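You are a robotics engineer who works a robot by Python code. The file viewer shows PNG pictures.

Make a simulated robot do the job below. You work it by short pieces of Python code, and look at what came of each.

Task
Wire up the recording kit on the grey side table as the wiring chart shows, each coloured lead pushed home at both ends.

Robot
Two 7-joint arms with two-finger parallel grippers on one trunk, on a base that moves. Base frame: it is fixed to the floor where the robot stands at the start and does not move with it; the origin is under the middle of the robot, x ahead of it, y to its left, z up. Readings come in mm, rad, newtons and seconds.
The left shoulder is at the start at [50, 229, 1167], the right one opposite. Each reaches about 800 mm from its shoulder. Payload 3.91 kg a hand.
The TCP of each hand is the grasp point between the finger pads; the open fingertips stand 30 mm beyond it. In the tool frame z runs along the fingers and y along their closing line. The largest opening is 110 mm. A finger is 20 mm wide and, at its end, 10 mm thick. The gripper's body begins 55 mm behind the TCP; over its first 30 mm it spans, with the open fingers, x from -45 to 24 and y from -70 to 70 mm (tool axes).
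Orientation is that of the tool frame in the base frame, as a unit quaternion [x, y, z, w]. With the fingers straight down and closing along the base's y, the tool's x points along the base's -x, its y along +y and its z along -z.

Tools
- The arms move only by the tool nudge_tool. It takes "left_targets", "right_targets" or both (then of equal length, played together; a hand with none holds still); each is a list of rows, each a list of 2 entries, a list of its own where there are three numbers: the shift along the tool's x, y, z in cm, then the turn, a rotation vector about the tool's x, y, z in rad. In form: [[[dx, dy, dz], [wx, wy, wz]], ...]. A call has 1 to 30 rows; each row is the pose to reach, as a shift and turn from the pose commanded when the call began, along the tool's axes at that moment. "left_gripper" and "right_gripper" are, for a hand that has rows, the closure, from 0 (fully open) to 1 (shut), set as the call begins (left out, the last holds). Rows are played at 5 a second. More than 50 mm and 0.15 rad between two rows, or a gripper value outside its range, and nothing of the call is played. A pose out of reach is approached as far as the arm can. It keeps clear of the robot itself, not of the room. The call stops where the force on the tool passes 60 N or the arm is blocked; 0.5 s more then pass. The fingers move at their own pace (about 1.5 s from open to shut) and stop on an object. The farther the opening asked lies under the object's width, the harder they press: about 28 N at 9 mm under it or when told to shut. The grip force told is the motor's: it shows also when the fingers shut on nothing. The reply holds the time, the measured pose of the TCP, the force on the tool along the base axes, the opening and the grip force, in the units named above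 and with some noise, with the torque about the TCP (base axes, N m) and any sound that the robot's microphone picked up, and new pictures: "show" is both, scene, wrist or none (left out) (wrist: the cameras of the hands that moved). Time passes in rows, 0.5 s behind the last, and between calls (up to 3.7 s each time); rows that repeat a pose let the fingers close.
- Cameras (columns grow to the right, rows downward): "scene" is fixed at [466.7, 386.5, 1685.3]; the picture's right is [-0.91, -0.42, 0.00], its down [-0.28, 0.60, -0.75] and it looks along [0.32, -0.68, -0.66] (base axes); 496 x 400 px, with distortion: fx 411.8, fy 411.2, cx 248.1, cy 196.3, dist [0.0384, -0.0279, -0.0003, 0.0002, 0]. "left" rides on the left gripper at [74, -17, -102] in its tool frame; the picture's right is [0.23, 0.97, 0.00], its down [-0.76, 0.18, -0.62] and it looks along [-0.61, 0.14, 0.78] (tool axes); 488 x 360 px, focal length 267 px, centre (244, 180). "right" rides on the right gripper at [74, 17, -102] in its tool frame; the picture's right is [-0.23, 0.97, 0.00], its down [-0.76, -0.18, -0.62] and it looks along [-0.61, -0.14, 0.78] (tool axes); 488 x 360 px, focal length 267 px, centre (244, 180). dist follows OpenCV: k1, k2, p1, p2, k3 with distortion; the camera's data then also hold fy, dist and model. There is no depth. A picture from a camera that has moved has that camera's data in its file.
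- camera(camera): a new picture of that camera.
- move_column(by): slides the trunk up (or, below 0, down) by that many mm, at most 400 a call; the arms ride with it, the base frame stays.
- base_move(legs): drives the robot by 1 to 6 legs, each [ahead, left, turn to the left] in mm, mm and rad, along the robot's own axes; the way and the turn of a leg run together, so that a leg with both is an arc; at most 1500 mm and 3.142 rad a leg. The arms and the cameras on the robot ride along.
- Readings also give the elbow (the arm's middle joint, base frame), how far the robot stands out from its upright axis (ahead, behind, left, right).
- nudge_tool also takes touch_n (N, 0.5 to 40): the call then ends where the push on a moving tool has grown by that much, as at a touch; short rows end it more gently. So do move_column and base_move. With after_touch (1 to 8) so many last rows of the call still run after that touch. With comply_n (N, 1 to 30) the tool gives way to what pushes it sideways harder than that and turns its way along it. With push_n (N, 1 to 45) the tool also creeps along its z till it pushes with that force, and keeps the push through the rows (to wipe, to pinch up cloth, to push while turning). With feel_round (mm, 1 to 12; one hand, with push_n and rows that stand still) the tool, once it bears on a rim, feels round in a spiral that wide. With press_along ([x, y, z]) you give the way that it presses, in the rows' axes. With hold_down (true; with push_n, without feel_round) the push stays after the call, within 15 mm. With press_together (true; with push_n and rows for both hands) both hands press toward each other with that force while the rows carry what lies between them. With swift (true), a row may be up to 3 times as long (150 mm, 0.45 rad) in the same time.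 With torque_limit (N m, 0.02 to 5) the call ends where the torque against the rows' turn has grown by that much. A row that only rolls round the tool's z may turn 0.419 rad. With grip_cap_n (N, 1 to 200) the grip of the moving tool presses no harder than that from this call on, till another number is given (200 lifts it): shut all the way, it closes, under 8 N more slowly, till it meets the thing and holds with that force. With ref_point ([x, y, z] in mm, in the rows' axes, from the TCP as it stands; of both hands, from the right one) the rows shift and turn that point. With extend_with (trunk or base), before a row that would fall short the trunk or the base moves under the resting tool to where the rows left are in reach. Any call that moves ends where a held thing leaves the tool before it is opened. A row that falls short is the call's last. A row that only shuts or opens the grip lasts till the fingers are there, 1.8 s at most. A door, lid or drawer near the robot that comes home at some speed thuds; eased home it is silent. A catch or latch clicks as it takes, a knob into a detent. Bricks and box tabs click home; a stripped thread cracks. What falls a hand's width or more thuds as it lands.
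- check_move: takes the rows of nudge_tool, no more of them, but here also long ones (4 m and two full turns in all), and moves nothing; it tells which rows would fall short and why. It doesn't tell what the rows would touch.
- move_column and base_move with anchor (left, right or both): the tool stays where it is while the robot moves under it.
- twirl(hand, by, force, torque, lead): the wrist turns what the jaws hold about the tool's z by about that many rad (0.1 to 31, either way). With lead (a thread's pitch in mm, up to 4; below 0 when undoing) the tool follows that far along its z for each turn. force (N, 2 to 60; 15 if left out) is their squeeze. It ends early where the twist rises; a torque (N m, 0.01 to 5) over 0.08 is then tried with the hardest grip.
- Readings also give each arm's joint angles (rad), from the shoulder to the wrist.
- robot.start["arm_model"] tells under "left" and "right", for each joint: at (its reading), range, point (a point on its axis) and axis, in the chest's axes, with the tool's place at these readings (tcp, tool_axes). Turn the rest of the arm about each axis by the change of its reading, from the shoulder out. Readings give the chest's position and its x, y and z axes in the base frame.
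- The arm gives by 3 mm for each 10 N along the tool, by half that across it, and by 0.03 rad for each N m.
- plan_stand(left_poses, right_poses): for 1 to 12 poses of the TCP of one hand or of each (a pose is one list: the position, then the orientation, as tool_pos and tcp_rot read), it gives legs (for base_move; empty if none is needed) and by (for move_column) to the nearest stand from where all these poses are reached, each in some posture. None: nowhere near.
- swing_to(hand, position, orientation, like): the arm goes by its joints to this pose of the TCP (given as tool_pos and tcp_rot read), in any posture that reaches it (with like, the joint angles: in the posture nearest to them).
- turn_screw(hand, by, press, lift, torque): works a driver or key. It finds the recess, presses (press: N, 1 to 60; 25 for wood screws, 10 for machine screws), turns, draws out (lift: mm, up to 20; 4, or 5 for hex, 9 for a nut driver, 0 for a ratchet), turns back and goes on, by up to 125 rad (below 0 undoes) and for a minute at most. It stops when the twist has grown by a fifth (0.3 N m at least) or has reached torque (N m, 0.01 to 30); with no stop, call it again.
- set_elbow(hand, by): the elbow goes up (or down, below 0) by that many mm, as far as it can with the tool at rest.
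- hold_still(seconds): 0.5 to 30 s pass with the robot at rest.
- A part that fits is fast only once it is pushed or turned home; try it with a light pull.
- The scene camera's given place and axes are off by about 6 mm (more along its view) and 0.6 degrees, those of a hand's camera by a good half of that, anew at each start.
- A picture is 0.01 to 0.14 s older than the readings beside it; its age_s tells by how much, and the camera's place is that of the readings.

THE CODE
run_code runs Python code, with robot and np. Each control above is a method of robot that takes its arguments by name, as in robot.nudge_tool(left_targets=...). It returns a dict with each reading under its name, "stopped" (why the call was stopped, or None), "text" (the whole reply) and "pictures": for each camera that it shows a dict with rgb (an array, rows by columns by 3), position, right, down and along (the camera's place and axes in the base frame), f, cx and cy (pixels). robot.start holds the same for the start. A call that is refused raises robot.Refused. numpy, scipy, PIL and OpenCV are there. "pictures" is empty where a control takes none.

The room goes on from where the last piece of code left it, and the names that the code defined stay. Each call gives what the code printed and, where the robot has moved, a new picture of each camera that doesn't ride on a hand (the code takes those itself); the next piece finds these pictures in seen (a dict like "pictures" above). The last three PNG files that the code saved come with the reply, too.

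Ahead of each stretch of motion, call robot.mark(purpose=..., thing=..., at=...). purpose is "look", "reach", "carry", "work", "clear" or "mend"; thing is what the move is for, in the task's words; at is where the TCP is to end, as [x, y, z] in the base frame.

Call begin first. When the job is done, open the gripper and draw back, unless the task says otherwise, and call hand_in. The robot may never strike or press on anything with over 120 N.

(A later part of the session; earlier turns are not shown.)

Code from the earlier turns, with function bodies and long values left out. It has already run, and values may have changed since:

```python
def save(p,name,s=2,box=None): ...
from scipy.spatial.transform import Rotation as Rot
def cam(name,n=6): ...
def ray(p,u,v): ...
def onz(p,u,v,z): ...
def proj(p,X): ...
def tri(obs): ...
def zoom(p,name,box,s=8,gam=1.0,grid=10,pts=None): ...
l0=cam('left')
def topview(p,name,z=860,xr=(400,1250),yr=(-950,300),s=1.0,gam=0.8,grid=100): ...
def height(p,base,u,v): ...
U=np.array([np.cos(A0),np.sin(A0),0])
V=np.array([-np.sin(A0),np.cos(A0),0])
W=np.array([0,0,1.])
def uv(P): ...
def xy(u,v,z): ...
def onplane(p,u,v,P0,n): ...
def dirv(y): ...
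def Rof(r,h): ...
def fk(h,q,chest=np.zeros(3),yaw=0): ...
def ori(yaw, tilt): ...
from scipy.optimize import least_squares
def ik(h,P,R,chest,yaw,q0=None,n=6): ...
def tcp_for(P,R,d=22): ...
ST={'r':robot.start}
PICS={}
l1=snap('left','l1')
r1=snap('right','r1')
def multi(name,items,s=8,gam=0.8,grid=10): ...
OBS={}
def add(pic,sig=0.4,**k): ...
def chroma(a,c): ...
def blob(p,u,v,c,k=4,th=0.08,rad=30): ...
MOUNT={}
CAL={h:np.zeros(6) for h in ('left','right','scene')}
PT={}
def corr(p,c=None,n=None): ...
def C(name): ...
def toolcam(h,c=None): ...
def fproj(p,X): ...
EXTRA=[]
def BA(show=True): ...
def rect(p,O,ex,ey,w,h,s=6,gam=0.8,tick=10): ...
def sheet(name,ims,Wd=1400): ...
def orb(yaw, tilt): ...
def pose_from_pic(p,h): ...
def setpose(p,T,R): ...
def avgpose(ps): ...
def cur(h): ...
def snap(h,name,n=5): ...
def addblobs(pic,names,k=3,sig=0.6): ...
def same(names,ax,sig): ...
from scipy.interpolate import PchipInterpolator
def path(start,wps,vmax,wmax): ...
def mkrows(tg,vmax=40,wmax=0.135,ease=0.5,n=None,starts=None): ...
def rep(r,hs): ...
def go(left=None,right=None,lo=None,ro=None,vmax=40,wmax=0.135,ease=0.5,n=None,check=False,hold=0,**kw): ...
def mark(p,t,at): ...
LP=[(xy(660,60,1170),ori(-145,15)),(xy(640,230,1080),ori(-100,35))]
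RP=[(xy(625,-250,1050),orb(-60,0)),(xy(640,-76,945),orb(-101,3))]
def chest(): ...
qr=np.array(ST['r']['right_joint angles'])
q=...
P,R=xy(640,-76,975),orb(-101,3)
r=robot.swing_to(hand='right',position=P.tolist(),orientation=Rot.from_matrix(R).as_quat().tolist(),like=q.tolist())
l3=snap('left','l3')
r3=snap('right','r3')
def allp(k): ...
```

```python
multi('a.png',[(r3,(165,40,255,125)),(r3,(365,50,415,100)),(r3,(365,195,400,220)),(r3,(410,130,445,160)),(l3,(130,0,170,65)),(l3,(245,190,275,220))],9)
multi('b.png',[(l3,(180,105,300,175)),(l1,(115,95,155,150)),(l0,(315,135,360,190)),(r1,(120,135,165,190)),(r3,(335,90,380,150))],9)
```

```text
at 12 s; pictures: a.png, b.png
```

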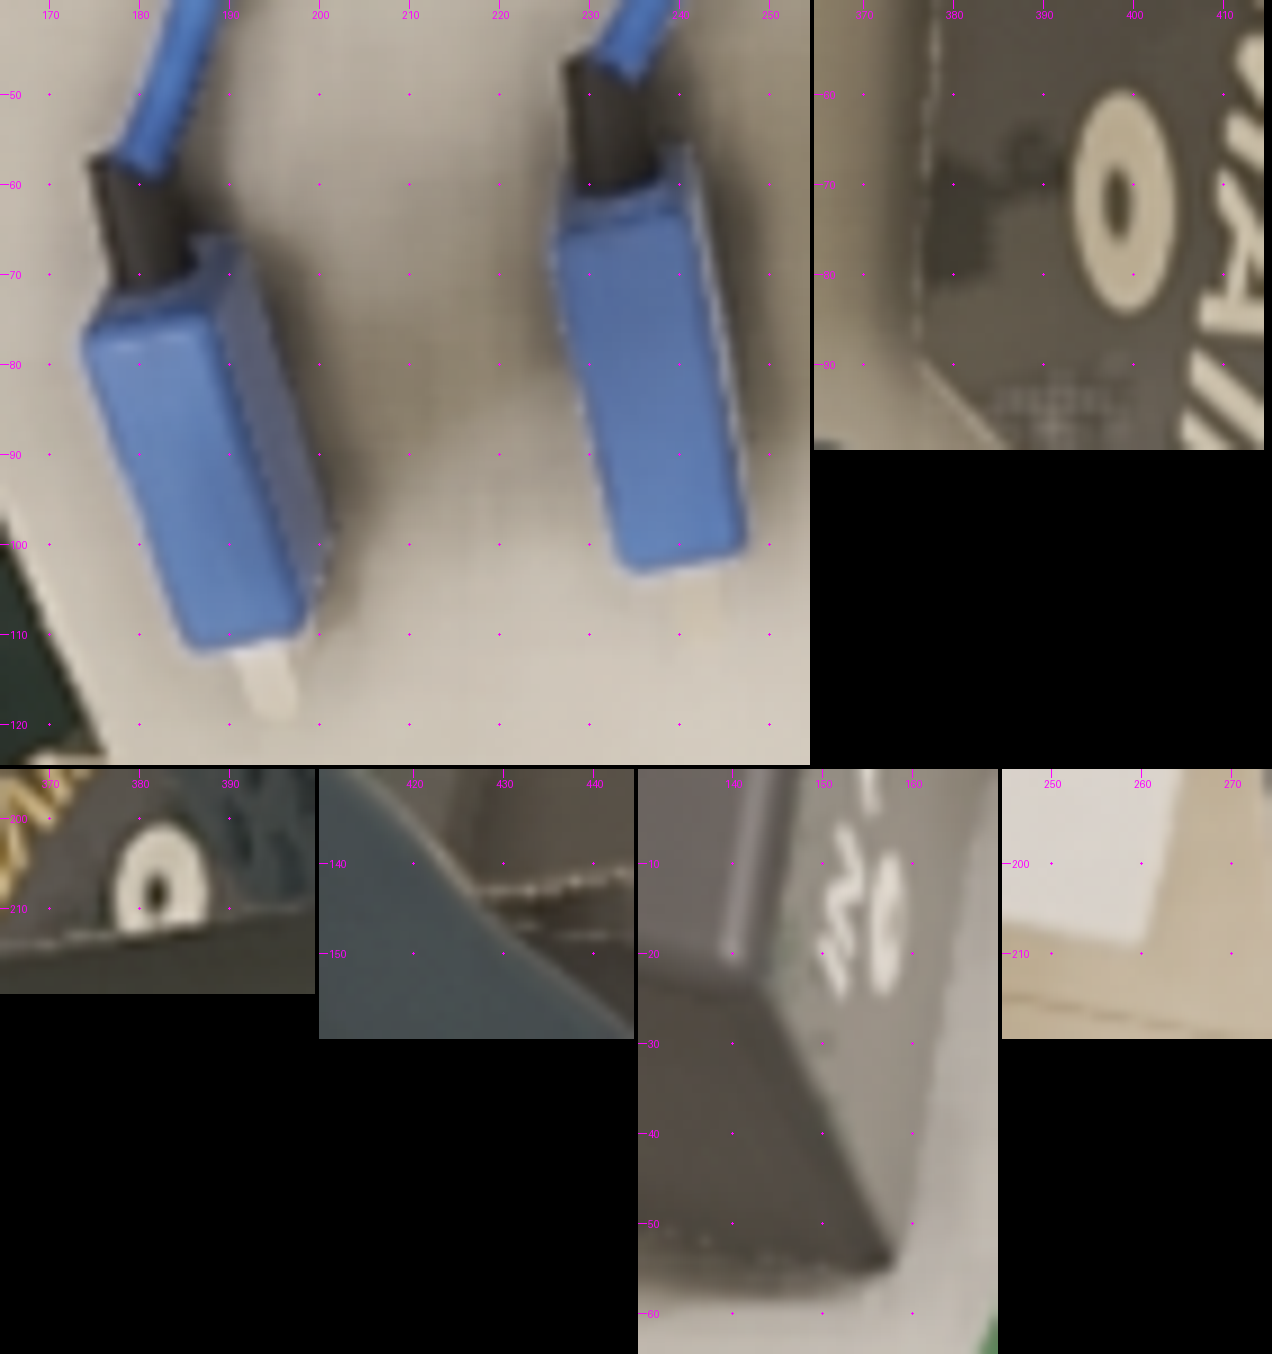

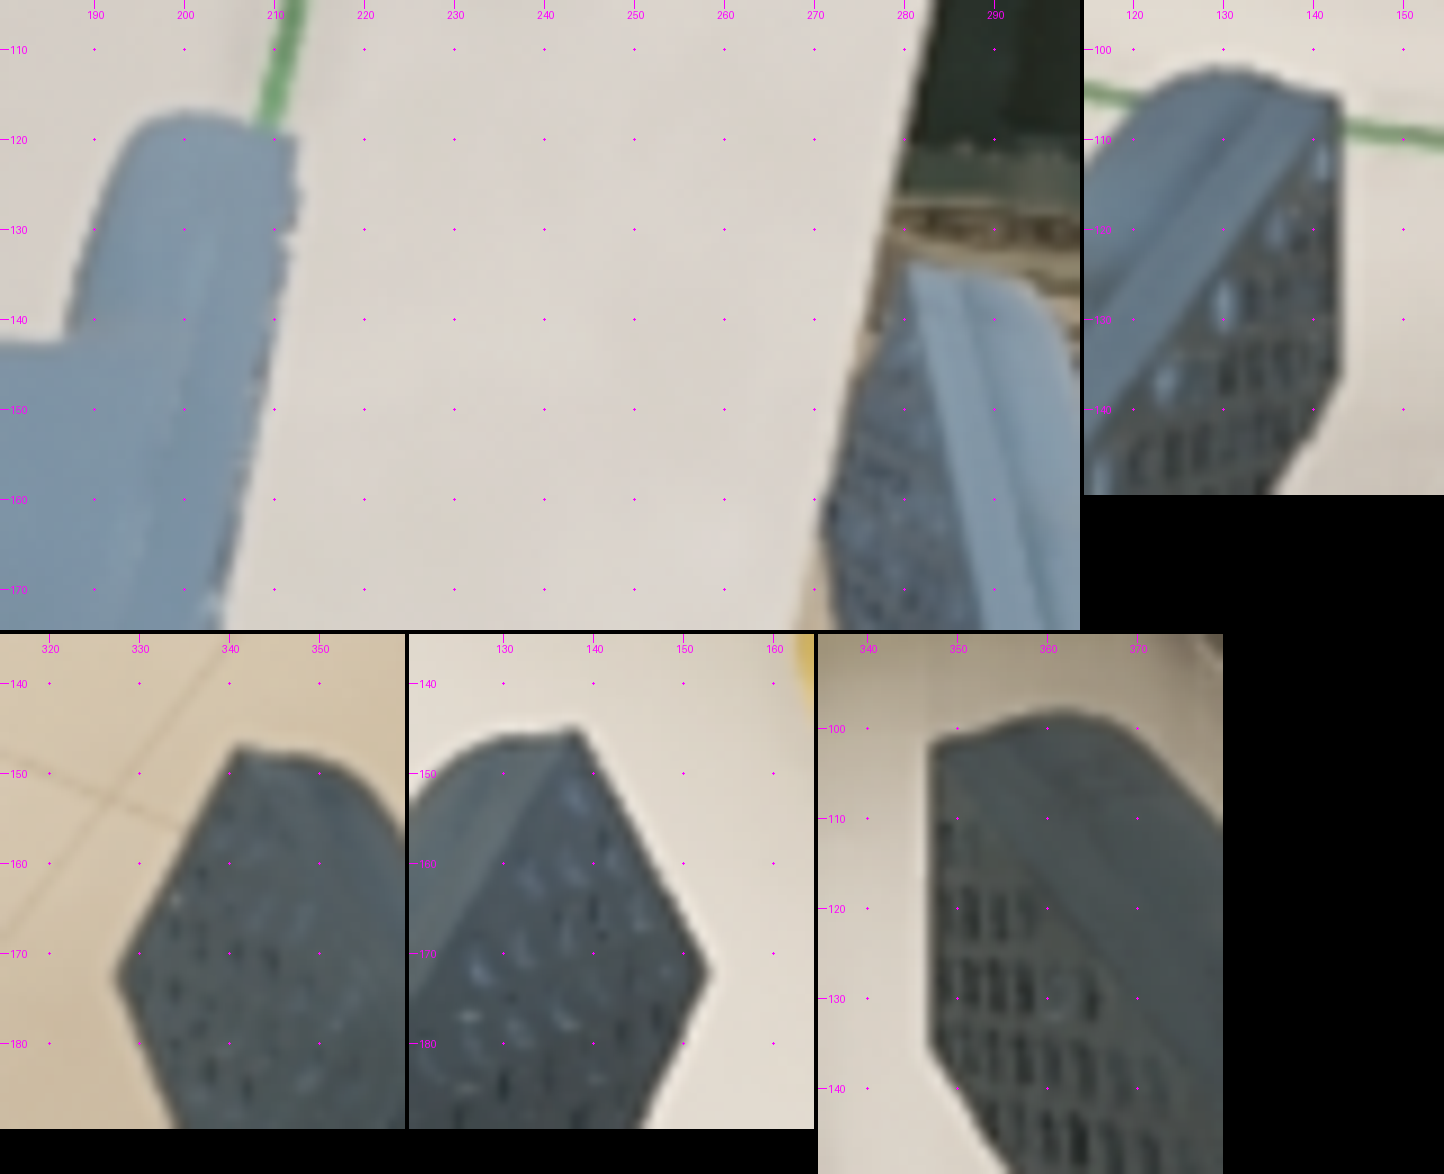

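```python
HOBS=[('left',143.1,104.9,(1,-55)),('left',143.2,136.8,(-1,-55)),('left',340.6,146.6,(1,55)),('left',327,172.5,(-1,55)),('left',212.3,119.3,(1,-18.1)),('left',280.2,133.7,(1,18.1)),('left',270.3,161.5,(-1,18.1)),
('right',138.7,144.7,(1,-55)),('right',153.1,172,(-1,-55)),('right',346.7,101.5,(1,55)),('right',346.7,135.5,(-1,55))]
def e_h(P,c,ret=False):
    tc={h:toolcam(h,c[h]) for h in ('left','right')}
    def g(n): return np.concatenate([(fproj(tc[h],np.array([(10+n[0])*x,y+np.sign(y)*n[1],30+n[2]]))[0]-[u,v])/0.4 for h,u,v,(x,y) in HOBS]+[n/[.4,.4,.4]])
    g0=g(np.zeros(3));J=np.stack([g(e*.1)-g0 for e in np.eye(3)],1)*10;n=-np.linalg.lstsq(J,g0,rcond=None)[0]
    return (n,g0+J@n) if ret else g0+J@n
EXTRA.append(e_h)
add('r3',0.4,MAIN=(398.9,72.1),ROUT=(382.2,208.3));add('r3',1.0,mfr=(376,89.5))
add('l3',0.4,INA=(157,16.7));add('l3',0.8,mfl=(158.7,55.7),mtl=(142.3,22.5),tl=(259.9,209.2))
add('r3',1.0,b1=(187.5,88.7),b2=(236.7,80))
BA(['b1','b2','MAIN','VID','mfr','ROUT','a1','a2','INA']);print(e_h(PT,CAL,True))
Z=PT['mfr'][2]
for z in (Z+20,):
    for c in (((226,66),(240,63.3),(247.7,101),(233,103.8)),((173.2,77),(187.5,74.3),(199.3,109.7),(185,112.6))):
        print(np.array([uv(onz(C('r3'),*q,z)) for q in c]).round(1))
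print('bottom rear',uv(onz(C('r3'),191,65.3,Z)),uv(onz(C('r3'),241.6,55.5,Z)),'tip',uv(onz(C('r3'),195,119.5,Z+17)),'green',[uv(onz(C('r3'),*q,Z+2)).round() for q in ((270,60),(274,80),(279,100))])
```

```text
rms 0.48
left [ 0.7 -1.3 -3.3] [-2.9 -1.8  0.6] +- [0.3 0.4 0.7] [1.8 1.7 1.3]
right [ 1.4 -0.8  4.5] [ 2.3  2.2 -6.8] +- [0.4 0.4 0.7] [2.2 2.2 1.5]
scene [ 0.   3.9 11.8] [-17.7   0.4  -5.7] +- [2.8 2.8 2.4] [2.6 2.7 2.5]
b1 [597.2 -74.4 861. ] [0.7 0.8 1.9] 
b2 [637.1 -75.8 862.5] [0.6 0.7 1.8] 
r1 [ 859.5 -475.4  857. ] [1.9 1.7 2.3] {'l2': array([ 0.7, -1.9])}
INA [743.8  82.6 888.2] [0.6 0.6 1. ] 
MAIN [746.2 -86.1 888.2] [0.5 0.6 1. ] 
ROUT [ 749.8 -224.9  888. ] [0.5 0.7 1. ] 
VID [ 950.8 -269.   887.7] [1.4 1.3 1.6] 
mfr [ 748.4 -115.4  849.9] [0.8 0.9 1.3] 
a1 [ 872.9 -230.7  931.7] [2.8 2.3 3.9] 
a2 [ 841.9 -305.4  933.1] [1.9 1.1 2. ] 
(array([-0.281,  1.094, -0.03 ]), array([-0.369, -0.124, -0.218, -0.194,  0.061, -0.198, -0.521, -0.134,
        1.015,  0.637, -0.054,  0.197,  0.03 , -0.097, -0.512, -0.216,
        0.887,  0.21 ,  0.408,  0.129, -0.7  ,  0.047, -0.702,  2.736,
       -0.076]))
[[633.  -61.4 869.9]
 [643.2 -62.  869.9]
 [642.3 -91.  869.9]
 [630.5 -90.6 869.9]]
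[[593.  -60.  869.9]
 [603.9 -60.6 869.9]
 [602.9 -89.2 869.9]
 [590.8 -88.9 869.9]]
bottom rear [603.623 -60.727 849.867] [644.199 -62.858 849.867] tip [595.545 -98.141 866.867] green [array([665., -71., 852.]), array([666., -87., 852.]), array([ 667., -105.,  852.])]
at 12 s; pictures: none, as the robot has not moved
```

```python
Z=850.
Rb=orb(-103.5,4)
mark('reach','blue lead',xy(650,-69,895))
go(right=[(xy(649,-70,925),Rb),(xy(650,-69,895),Rb)],ro=42,vmax=11)
mark('work','blue lead',xy(671,-70,895))
go(right=[(xy(671,-70,895),Rb)],vmax=5)
r4=snap('right','r4');zoom(r4,'a.png',(120,40,400,260),5,0.8,20)
```

```text
t 13.7 stopped: None
  right uv [650.1 -68.1 895.5] F [ 0.2 -0.1 -0.5] M [-0.   -0.03 -0.03] open 41.7 grip 0.1 q [ 1.66  0.12 -1.91  1.83 -1.56  1.29  0.17]
  >> right joints allow a turn about the tool's z of: [2.793, -3.142]
  err right [-0.   1.1  1.1] [ 7. -1.  0.]
t 15.0 stopped: None
  right uv [670.9 -71.3 894.1] F [-0.7 -0.6  0.6] M [ 0.03 -0.    0.  ] open 41.7 grip 0.1 q [ 1.65  0.12 -1.91  1.75 -1.54  1.31  0.09]
  >> right joints allow a turn about the tool's z of: [2.967, -2.967]
  err right [ 0.8 -1.1 -0.6] [-7.  3.  2.]
at 15 s; pictures: scene, a.png
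```

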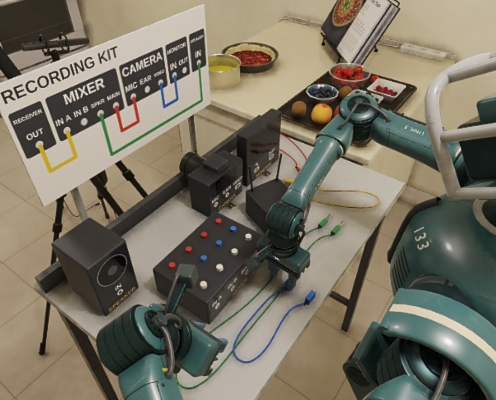

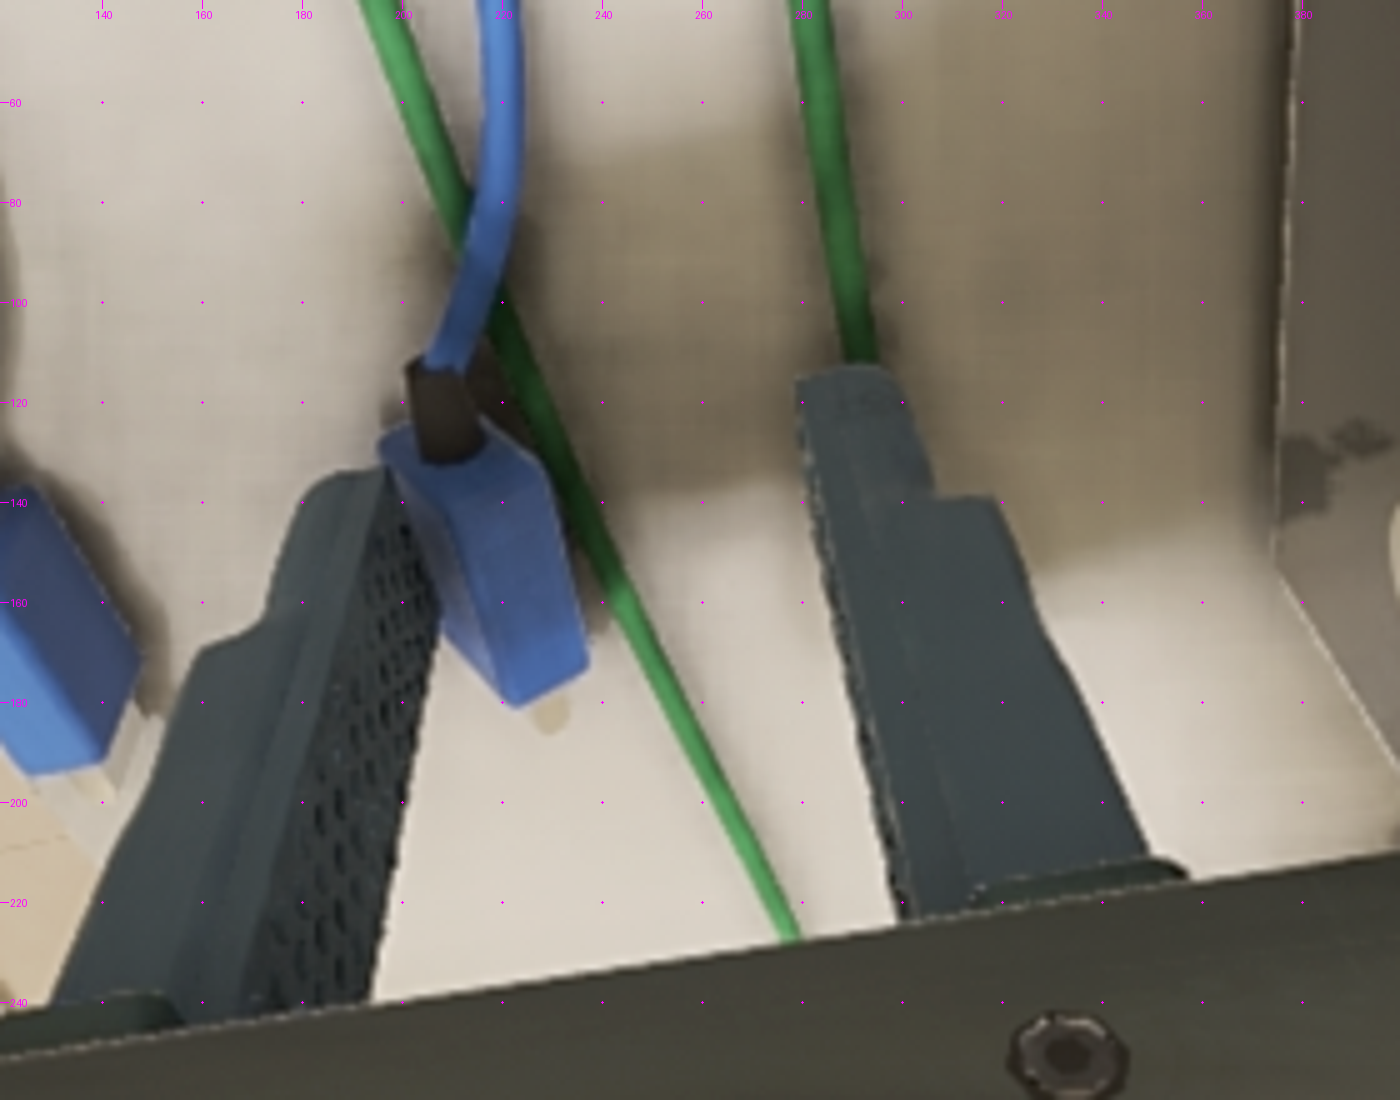

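```python
r5=snap('right','r5')
def boxpts(X,R,L=30,a=20,b=11):
    return np.array([X+R@[sx*L/2,sy*a/2,sz*b/2] for sx in(-1,1) for sy in(-1,1) for sz in(-1,1)])
def plugR(yaw,pitch,roll): return Rot.from_euler('ZYX',[yaw,pitch,roll],degrees=True).as_matrix()
p=C('r5')
# plug frame: x nose, y wide, z thin; roll 90 = on edge
ob=[((1,1,1),(222,181.5)),((1,1,-1),(237.8,172)),((-1,1,-1),(228,132)),((-1,1,1),(209.5,141)),((-1,-1,1),(194.5,128))]
s=least_squares(lambda x:np.r_[np.concatenate([fproj(p,x[:3]+plugR(*x[3:])@(np.array(k)*[15,10,5.5]))[0]-q for k,q in ob]),x[4]/3],np.r_[xy(655,-76,861),-103,0,50]);print(uv(s.x[:3]),s.x[3:],s.fun,boxpts(s.x[:3],plugR(*s.x[3:]))[:,2].min())
multi('a.png',[(r4,(180,95,260,195)),(r5,(180,95,260,195),fproj(p,boxpts(s.x[:3],plugR(*s.x[3:])))),(r5,(85,115,175,225))],6)
zoom(r5,'b.png',(0,0,488,280),2,0.8,20)
```

```text
[653.485 -82.612 855.413] [-106.22    -0.049   56.965] [ 0.658 -0.329 -0.292  0.665 -0.777  0.223  0.551 -0.043 -0.129 -0.502
 -0.016] 844.0187269103321
at 15 s; pictures: a.png, b.png
```

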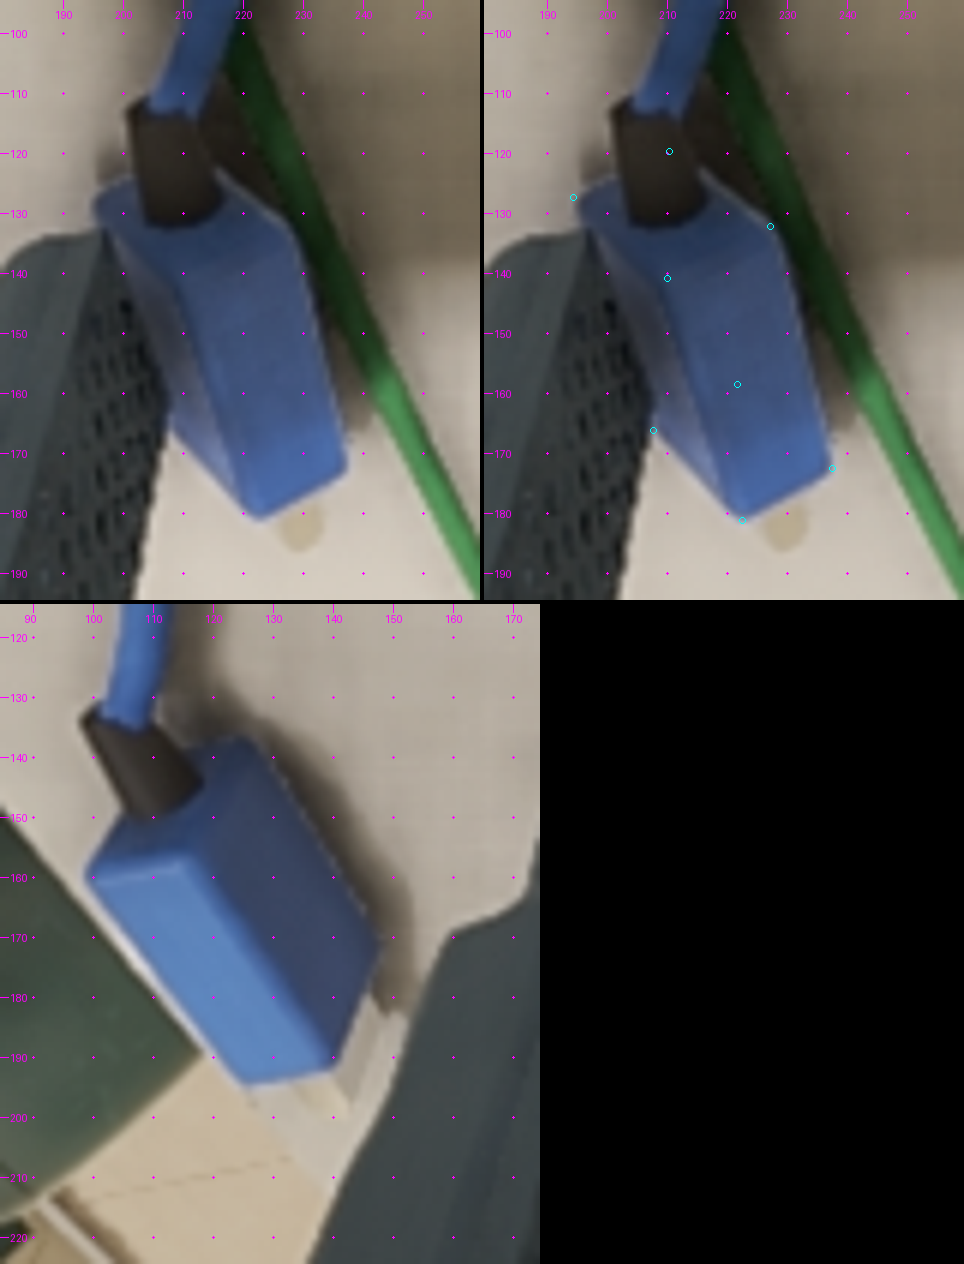

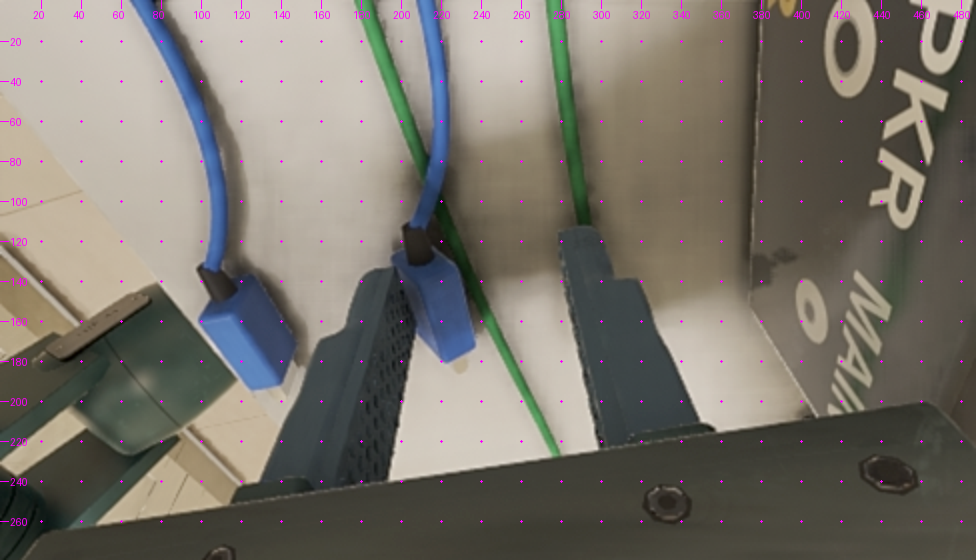

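```python
mark('work','blue lead',xy(688,-72,891))
go(right=[(xy(u,-72,z),Rb) for u,z in ((671.5,902),(677,904.5),(679.5,902.3),(683,901),(686,899.5),(687.5,897),(688,894),(688,891.3))],vmax=3,ease=0,touch_n=10)
r5=snap('right','r5');zoom(r5,'a.png',(80,40,360,260),4,0.8,20)
```

```text
t 17.7 stopped: None
  right uv [687.2 -72.1 894.9] F [-0.9 -0.1  7. ] M [0.03 0.2  0.01] open 41.7 grip 0.2 q [ 1.64  0.13 -1.91  1.7  -1.54  1.31  0.04]
  >> right joints allow a turn about the tool's z of: [2.967, -2.967]
  err right [-0.4 -0.1  3.1] [ 1. -3. -5.]
at 18 s; pictures: scene, a.png
```

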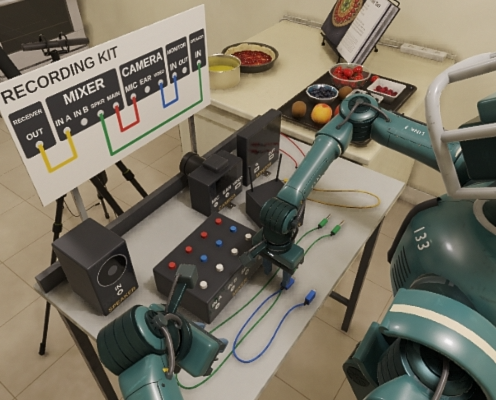

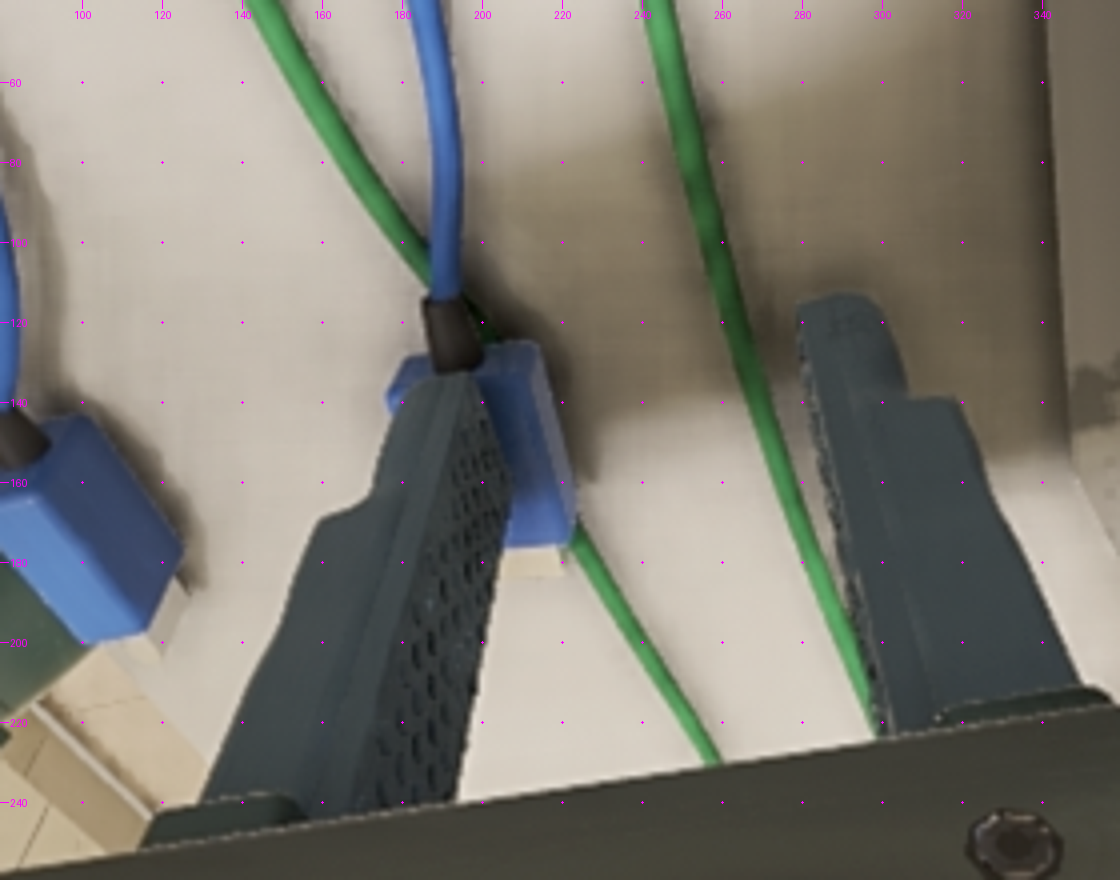

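```python
mark('reach','blue lead',xy(660,-70,896))
go(right=[(xy(u,v,z),Rb) for u,v,z in ((685,-72,900),(668,-71,900),(660,-70,896))],vmax=8)
r5=snap('right','r5');zoom(r5,'a.png',(80,40,360,260),4,0.8,20)
```

```text
t 19.1 stopped: None
  right uv [659.6 -70.  893.6] F [ 1.1 -0.4  0. ] M [-0.02  0.01 -0.03] open 41.7 grip 0.0 q [ 1.67  0.12 -1.93  1.8  -1.54  1.28  0.14]
  >> right joints allow a turn about the tool's z of: [3.142, -3.142]
  err right [ 0.2  0.2 -3.1] [ 0. -5.  1.]
at 19 s; pictures: scene, a.png
```

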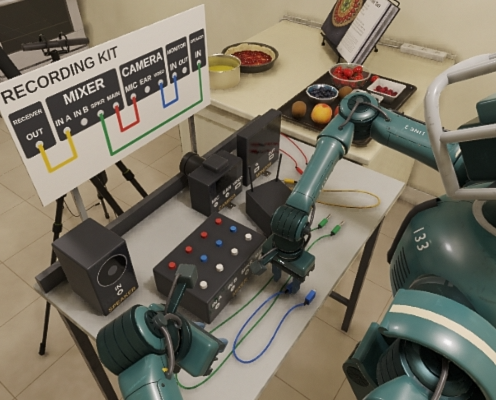

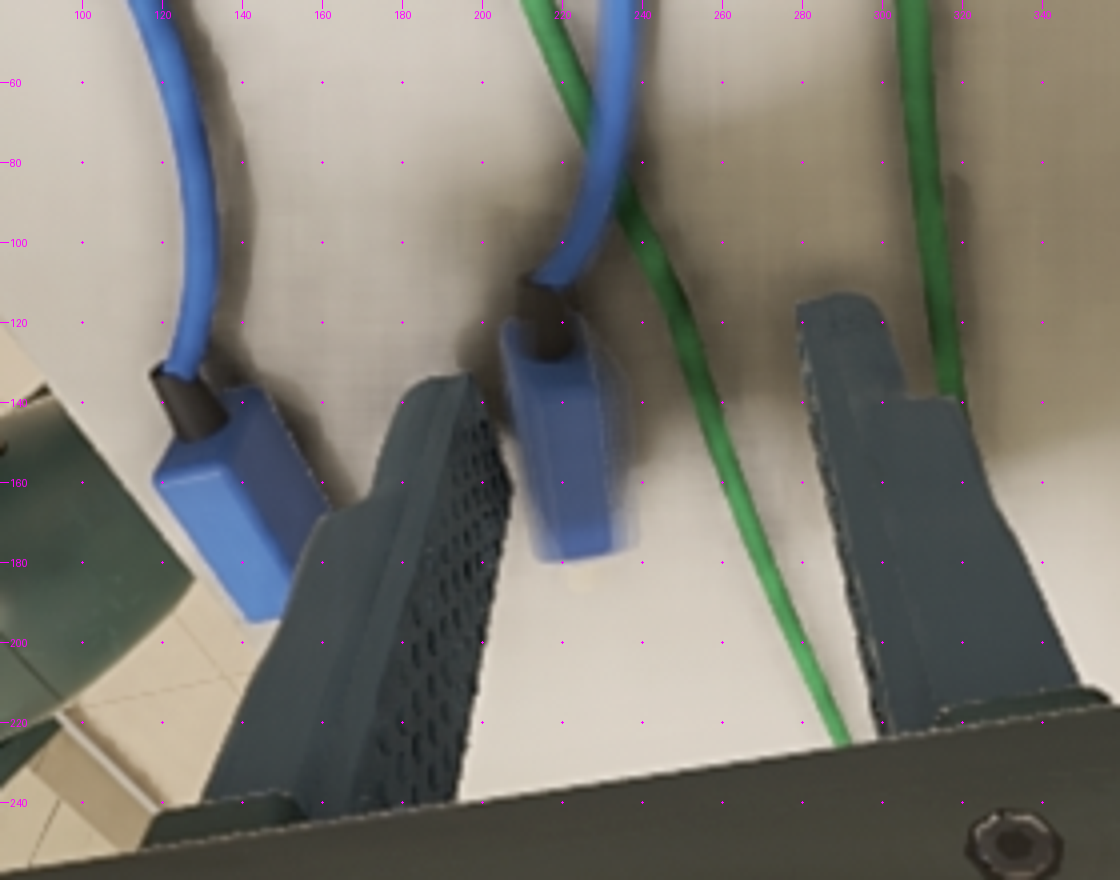

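```python
r5=snap('right','r5');zoom(r5,'a.png',(100,90,260,210),7,0.8,10)
LF=np.array([[1,0,0],[0,0,1],[0,-1,0.]])  # left tool axes in the flat plug frame
for P,y,ro in ((xy(770,-110,1020),-115,-20),(xy(740,-100,1010),-130,-25),(xy(720,-100,1000),-140,-35),(xy(720,-110,1000),-115,-40),(xy(700,-110,990),-160,-30)):
    F=plugR(y,0,ro);print(uv(P),y,ro)
    for h,R,q0 in (('left',F@LF,[1.4,.6,-1.6,1.8,-2,1.3,0]),('right',F@orb(0,5),[1.6,.1,-1.9,1.8,-1.5,1.3,.1]),('right',F@orb(0,20),[1.6,.1,-1.9,1.8,-1.5,1.3,.1])):
        q,e,m=ik(h,tcp_for(P,R),R,*chest(),q0=q0,n=1);j=fk(h,q,*chest())[2];print('  ',h,q.round(2),round(e,1),round(m,2),uv(j[3]).round(),uv(j[5]).round())
```

```text
[ 770. -110. 1020.] -115 -20
   left [ 2.01  0.13 -2.2   2.22 -2.76  1.43  0.69] 0.0 0.1 [ 640.  163. 1285.] [ 577.  -60. 1093.]
   right [ 1.88  0.12 -1.92  1.13 -0.88  1.65 -0.41] 0.0 0.36 [ 652. -339. 1251.] [ 845. -110. 1218.]
   right [ 1.88 -0.1  -2.05  0.9  -0.86  1.86 -0.5 ] 0.0 0.15 [ 649. -273. 1249.] [ 854.  -57. 1207.]
[ 740. -100. 1010.] -130 -25
   left [ 1.85  0.45 -2.06  2.36 -2.86  1.2   0.31] 9.1 0.0 [ 633.  258. 1235.] [ 574.   -9. 1108.]
   right [ 1.82  0.23 -1.84  1.29 -0.85  1.56 -0.09] 0.0 0.45 [ 652. -371. 1235.] [ 827. -128. 1201.]
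   right [ 1.85  0.   -2.    1.02 -0.74  1.79 -0.21] 0.0 0.22 [ 654. -302. 1241.] [ 849.  -79. 1191.]
[ 720. -100. 1000.] -140 -35
   left [ 1.28  0.65 -1.47  2.37 -2.63  1.19 -0.44] 0.0 0.15 [ 603.  310. 1093.] [ 586.   11. 1122.]
   right [ 1.71  0.34 -1.76  1.38 -0.79  1.49  0.04] 0.0 0.52 [ 650. -406. 1203.] [ 825. -163. 1173.]
   right [ 1.77  0.12 -1.94  1.11 -0.65  1.73 -0.09] 0.0 0.28 [ 659. -339. 1219.] [ 854. -117. 1163.]
[ 720. -110. 1000.] -115 -40
   left [ 1.93  0.23 -1.96  2.26 -2.37  1.37  0.43] 0.0 0.25 [ 643.  190. 1266.] [ 563.  -69. 1136.]
   right [ 1.77  0.14 -1.95  1.12 -0.64  1.74 -0.46] 0.0 0.27 [ 659. -346. 1220.] [ 856. -126. 1162.]
   right [ 1.79 -0.07 -2.09  0.91 -0.63  1.95 -0.57] 0.0 0.06 [ 657. -281. 1221.] [ 862.  -72. 1153.]
[ 700. -110.  990.] -160 -30
   left [ 0.76  0.68 -1.    2.33 -2.39  0.97 -1.19] 0.0 0.18 [535. 321. 991.] [ 607.   48. 1096.]
   right [ 1.63  0.53 -1.62  1.69 -1.04  1.32  0.54] 0.0 0.69 [ 631. -459. 1180.] [ 769. -192. 1173.]
   right [ 1.72  0.35 -1.79  1.43 -0.79  1.51  0.36] 0.0 0.5 [ 649. -408. 1204.] [ 813. -159. 1162.]
at 19 s; pictures: a.png
```

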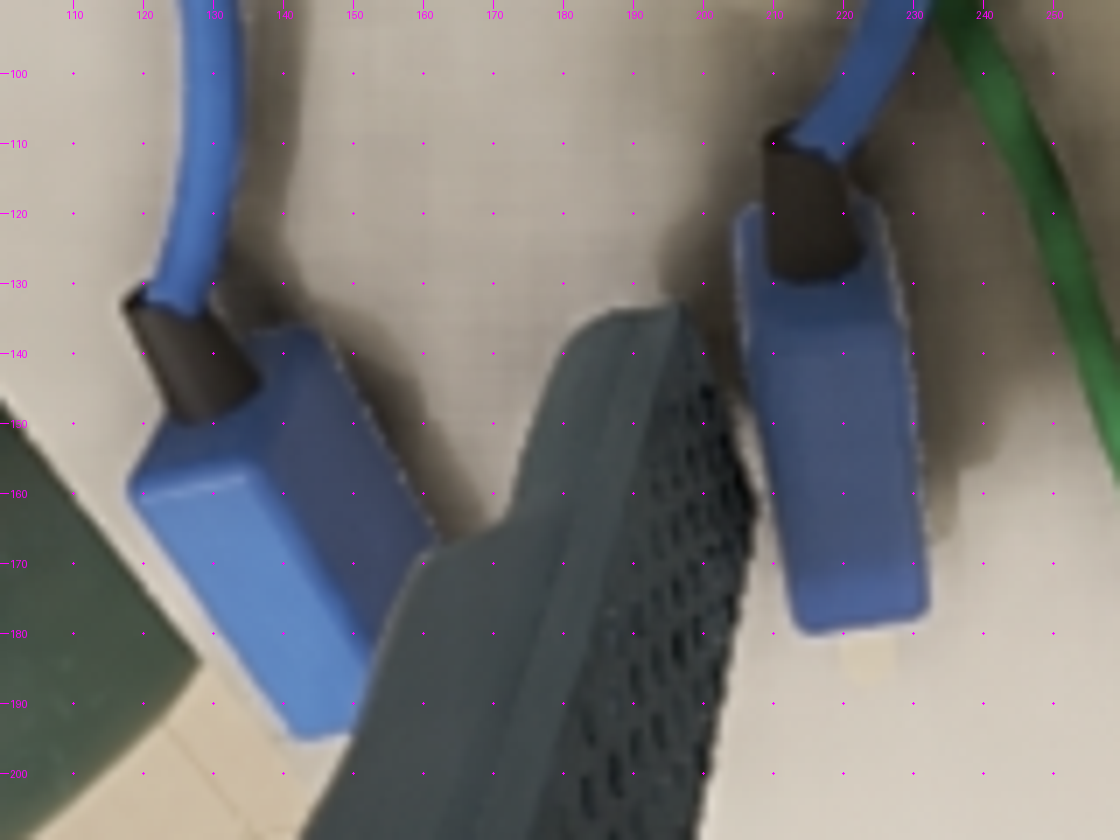

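```python
def unloaded(h):
    T,R=cur(h);F=np.array(ST['r'][h+'_force'])
    if np.linalg.norm(F)>2.5:
        T=T-R@(np.array([.15,.15,.3])*(R.T@F));R=Rot.from_rotvec(-0.03*np.array(ST['r'][h+'_ft_torque'])).as_matrix()@R
    return T,R
CMD={h:unloaded(h) for h in('left','right')}
def handboxes(h,op):
    s=1 if h=='left' else -1;o=op/2
    return [((-24,-54,-100),(24,54,-55)),((-46,-22,-122),(-24,22,-72)),((-36,-36,-150),(36,36,-100)),((-52,-52,-245),(52,52,-150)),((64,-s*19-17,-130),(102,-s*19+17,-90)),((30,-s*12-9,-130),(70,-s*12+9,-105)),
      ((-10,o,14),(10,o+11,30)),((-10,-o-11,14),(10,-o,30)),((-10,o,-55),(10,o+17,14)),((-10,-o-17,-55),(10,-o,14))]
BN=['body','motor','flange','wrist','cam','stalk','tip+','tip-','fin+','fin-']
def bpts(b,n=5):
    return np.stack(np.meshgrid(*[np.linspace(a,c,n) for a,c in zip(*b)]),-1).reshape(-1,3)
def bdist(P,b):
    d=np.maximum(np.array(b[0])-P,P-np.array(b[1]));return (np.linalg.norm(np.maximum(d,0),axis=1)+np.minimum(d.max(1),0)).min()
def handgap(L,Rr,lo,ro):
    best=(1e9,)
    for i,a in enumerate(handboxes('left',lo)):
        P=(bpts(a)@L[1].T+L[0]-Rr[0])@Rr[1]
        for j,b in enumerate(handboxes('right',ro)): best=min(best,(round(bdist(P,b),1),BN[i],BN[j]))
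    return best
def rowposes(rows,st): return [(st[0]+st[1]@np.array(a)*10,st[1]@Rot.from_rotvec(b).as_matrix()) for a,b in rows]
def go(left=None,right=None,lo=None,ro=None,vmax=40,wmax=0.135,ease=0.5,n=None,check=False,hold=0,wait=0,sync=True,delay={},**kw):
    tg={h:w for h,w in (('left',left),('right',right)) if w is not None}
    if sync: rows=mkrows(tg,vmax,wmax,ease,n,CMD)
    else:
        rows={}
        for h in tg: rows.update(mkrows({h:tg[h]},vmax,wmax,ease,n,CMD))
    for h in tg: rows[h+'_targets']=[[[0,0,0],[0,0,0]]]*(wait+delay.get(h,0))+rows[h+'_targets']
    N=max(len(v) for v in rows.values())+hold
    for k in rows: rows[k]+=[rows[k][-1]]*(N-len(rows[k]))
    if check:
        print(N,'rows:',robot.check_move(**rows)['text'] if N<=30 else 'too many')
        ps={h:rowposes(rows[h+'_targets'],CMD[h]) if h in tg else [CMD[h]]*N for h in CMD};op=dict(left=lo or ST['r']['left_opening'],right=ro or ST['r']['right_opening'])
        print(' hand gap',min((handgap(a,b,op['left'],op['right']),i) for i,(a,b) in enumerate(zip(ps['left'],ps['right']))))
        for h in tg: print(' room gap',h,min((roomgap(h,*a,op[h]),i) for i,a in enumerate(ps[h])))
        return
    if lo is not None:kw['left_gripper']=1-lo/110
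    if ro is not None:kw['right_gripper']=1-ro/110
    r=robot.nudge_tool(**rows,**kw);ST['r']=r;rep(r,tg)
    for h in tg:
        T,R=cur(h);P,Q=tg[h][-1];print('  err',h,uv(T-P).round(1),uv(Rot.from_matrix(R@Q.T).as_rotvec()*1000).round(0))
        T,R=unloaded(h)
        k=1. if (r['stopped'] or 'push_n' in kw or 'comply_n' in kw or np.linalg.norm(T-P)>4) else 0.3
        CMD[h]=(P+k*(T-P),Rot.from_rotvec(k*Rot.from_matrix(R@Q.T).as_rotvec()).as_matrix()@Q)
    return r
def rz(d): return Rot.from_euler('z',d,degrees=True).as_matrix()
# obstacles: origin, axes, box
ROOM={'mixer':(xy(747,-2,850),rz(-9.6),((0,-114,0),(157,114,82))),'knobs':(xy(747,-2,850),rz(-9.6),((25,-93,0),(133,93,92))),
'receiver':(xy(751,-225,850),rz(-32.3),((0,-54,0),(128,54,82))),'camera':(xy(952,-219,850),rz(-11),((0,-75,0),(72,75,122))),'hump':(xy(952,-219,850),rz(-11),((12,-27,0),(60,27,138))),
'monitor':(xy(951,-405,850),rz(-11),((0,-89,0),(36,89,177))),'speaker':(xy(946,181,850),rz(-11),((0,-49,0),(118,49,168))),
'ant1':(xy(873,-230.7,850),rz(0),((-3,-3,0),(3,3,172))),'ant2':(xy(842,-305.4,850),rz(0),((-3,-3,0),(3,3,176))),'table':(xy(570,-170,850),rz(-10.9),((0,-450,-20),(600,450,0)))}
def roomgap(h,T,R,op,skip=(),al=False):
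    o=[]
    for k,(O,A,b) in ROOM.items():
        if k in skip: continue
        Q=((bpts(b,9) if k[:3]!='ant' else np.array([[x,y,z] for x in(-2.5,2.5) for y in(-2.5,2.5) for z in np.linspace(80,b[1][2],30)]))@A.T+O-T)@R
        o.append(min((round(min(bdist((bpts(a)@R.T+T-O)@A,b),bdist(Q,a)),1),BN[i],k) for i,a in enumerate(handboxes(h,op))))
    return sorted(o)[:4] if al else min(o)
PH=xy(720,-105,1000);FH=plugR(-125,0,-38)
RH=FH@orb(0,5)
RP=[(xy(664,-72,925),Rb),(PH-5*FH[:,0]-72*RH[:,2],RH)]
LP=[(xy(636,20,1030),ori(-103,10)),(xy(638,-90,935),ori(-104,0))]
go(left=LP,right=RP,lo=26,ro=34,sync=False,delay={'left':2},check=True)
```

```text
12 rows: every row is in reach
 hand gap ((np.float64(34.8), 'body', 'tip-'), 10)
 room gap left ((np.float64(55.0), 'tip+', 'table'), 11)
 room gap right ((np.float64(34.7), 'tip+', 'table'), 0)
at 19 s; pictures: scene
```

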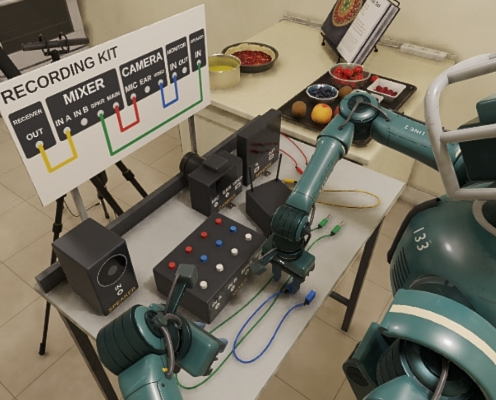

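```python
mark('reach','blue lead',LP[-1][0])
go(left=LP,right=RP,lo=26,sync=False,delay={'left':2})
l4=snap('left','l4');r6=snap('right','r6')
zoom(l4,'a.png',(0,0,488,260),3,0.8,20,allp('l4'));zoom(r6,'b.png',(0,0,488,280),2,0.8,20,allp('r6'))
```

```text
t 22.2 stopped: None
  left uv [637.8 -91.1 935.6] F [ 0.1 -0.2  0.2] M [ 0.01 -0.01  0.01] open 26.5 grip 0.0 q [ 1.67  0.28 -1.79  1.99 -1.56  1.35  0.07]
  right uv [ 764.9 -112.7 1055.8] F [-0.3 -0.3 -0.4] M [-0.02  0.02  0.01] open 41.7 grip 0.1 q [ 1.67  0.18 -1.63  1.01 -0.84  1.86 -0.24]
  >> left joints allow a turn about the tool's z of: [2.967, -3.665]
  >> right joints allow a turn about the tool's z of: [3.665, -2.793]
  err left [ 0.  -1.   0.9] [-2.  1. -1.]
  err right [ 0.3  0.3 -0.9] [6. 2. 2.]
at 22 s; pictures: scene, a.png, b.png
```

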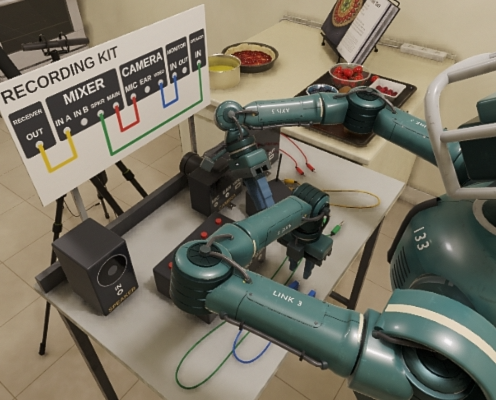

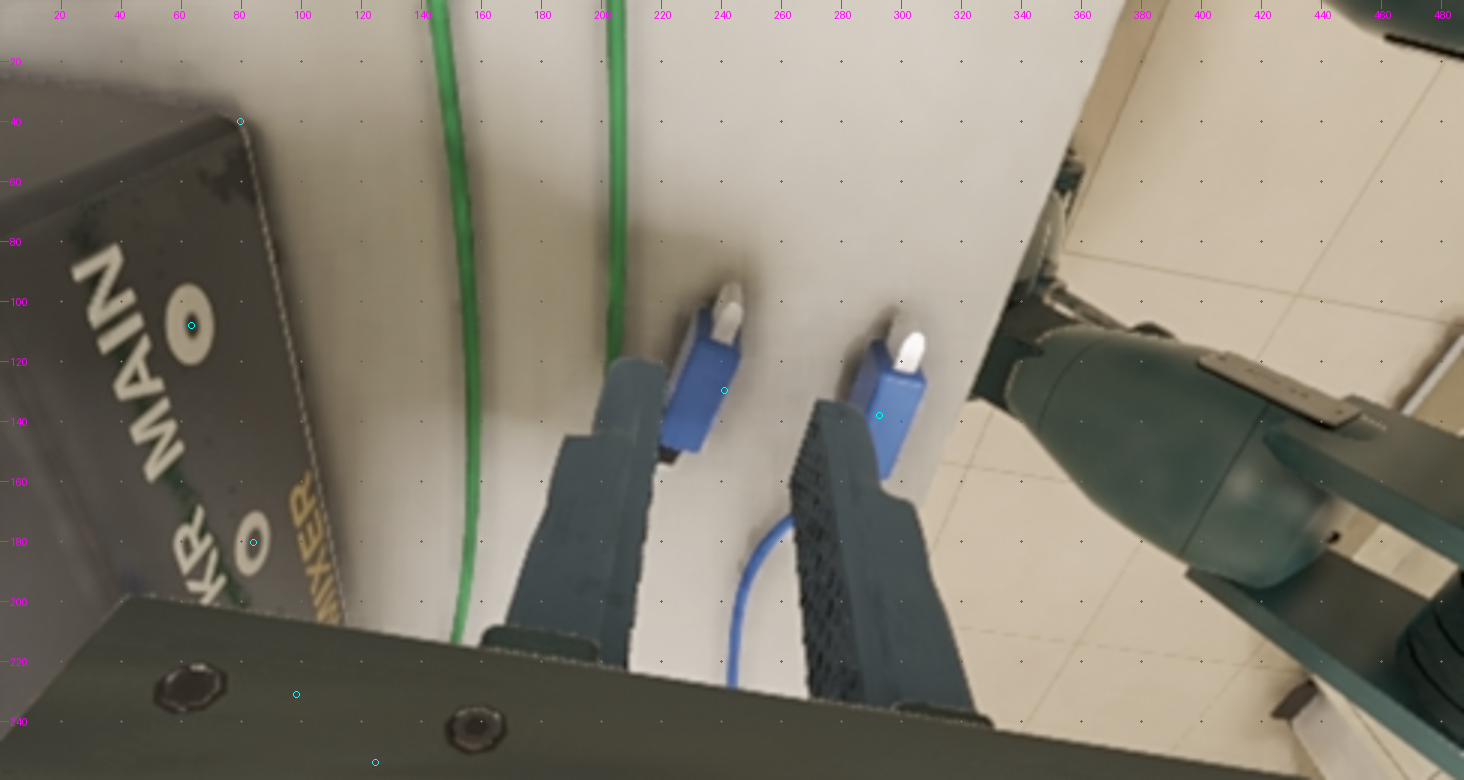

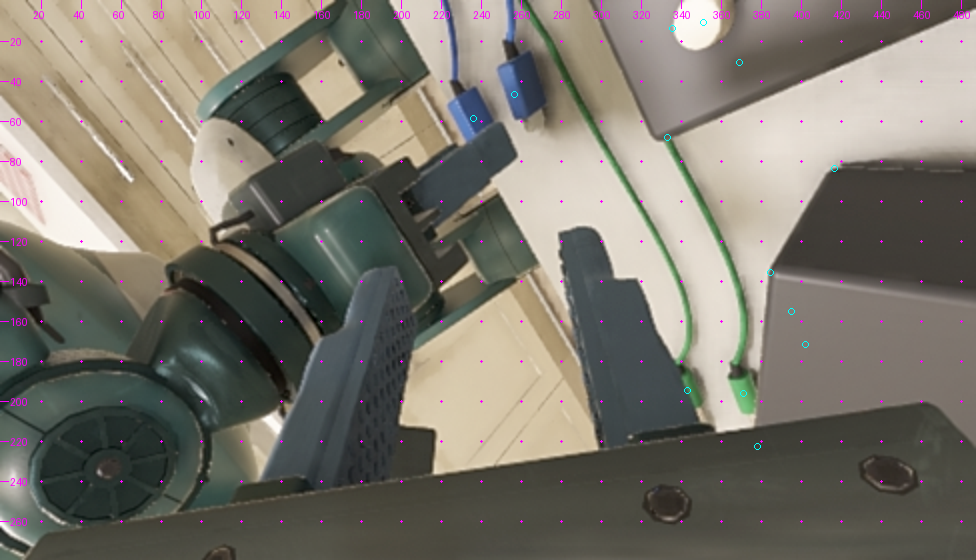

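```python
multi('a.png',[(l4,(212,85,318,165))],10,0.8)
sheet('b.png',[rect(C('l4'),xy(620,-80,870),-V,U,70,100,9)])
```

```text
at 22 s; pictures: a.png, b.png
```

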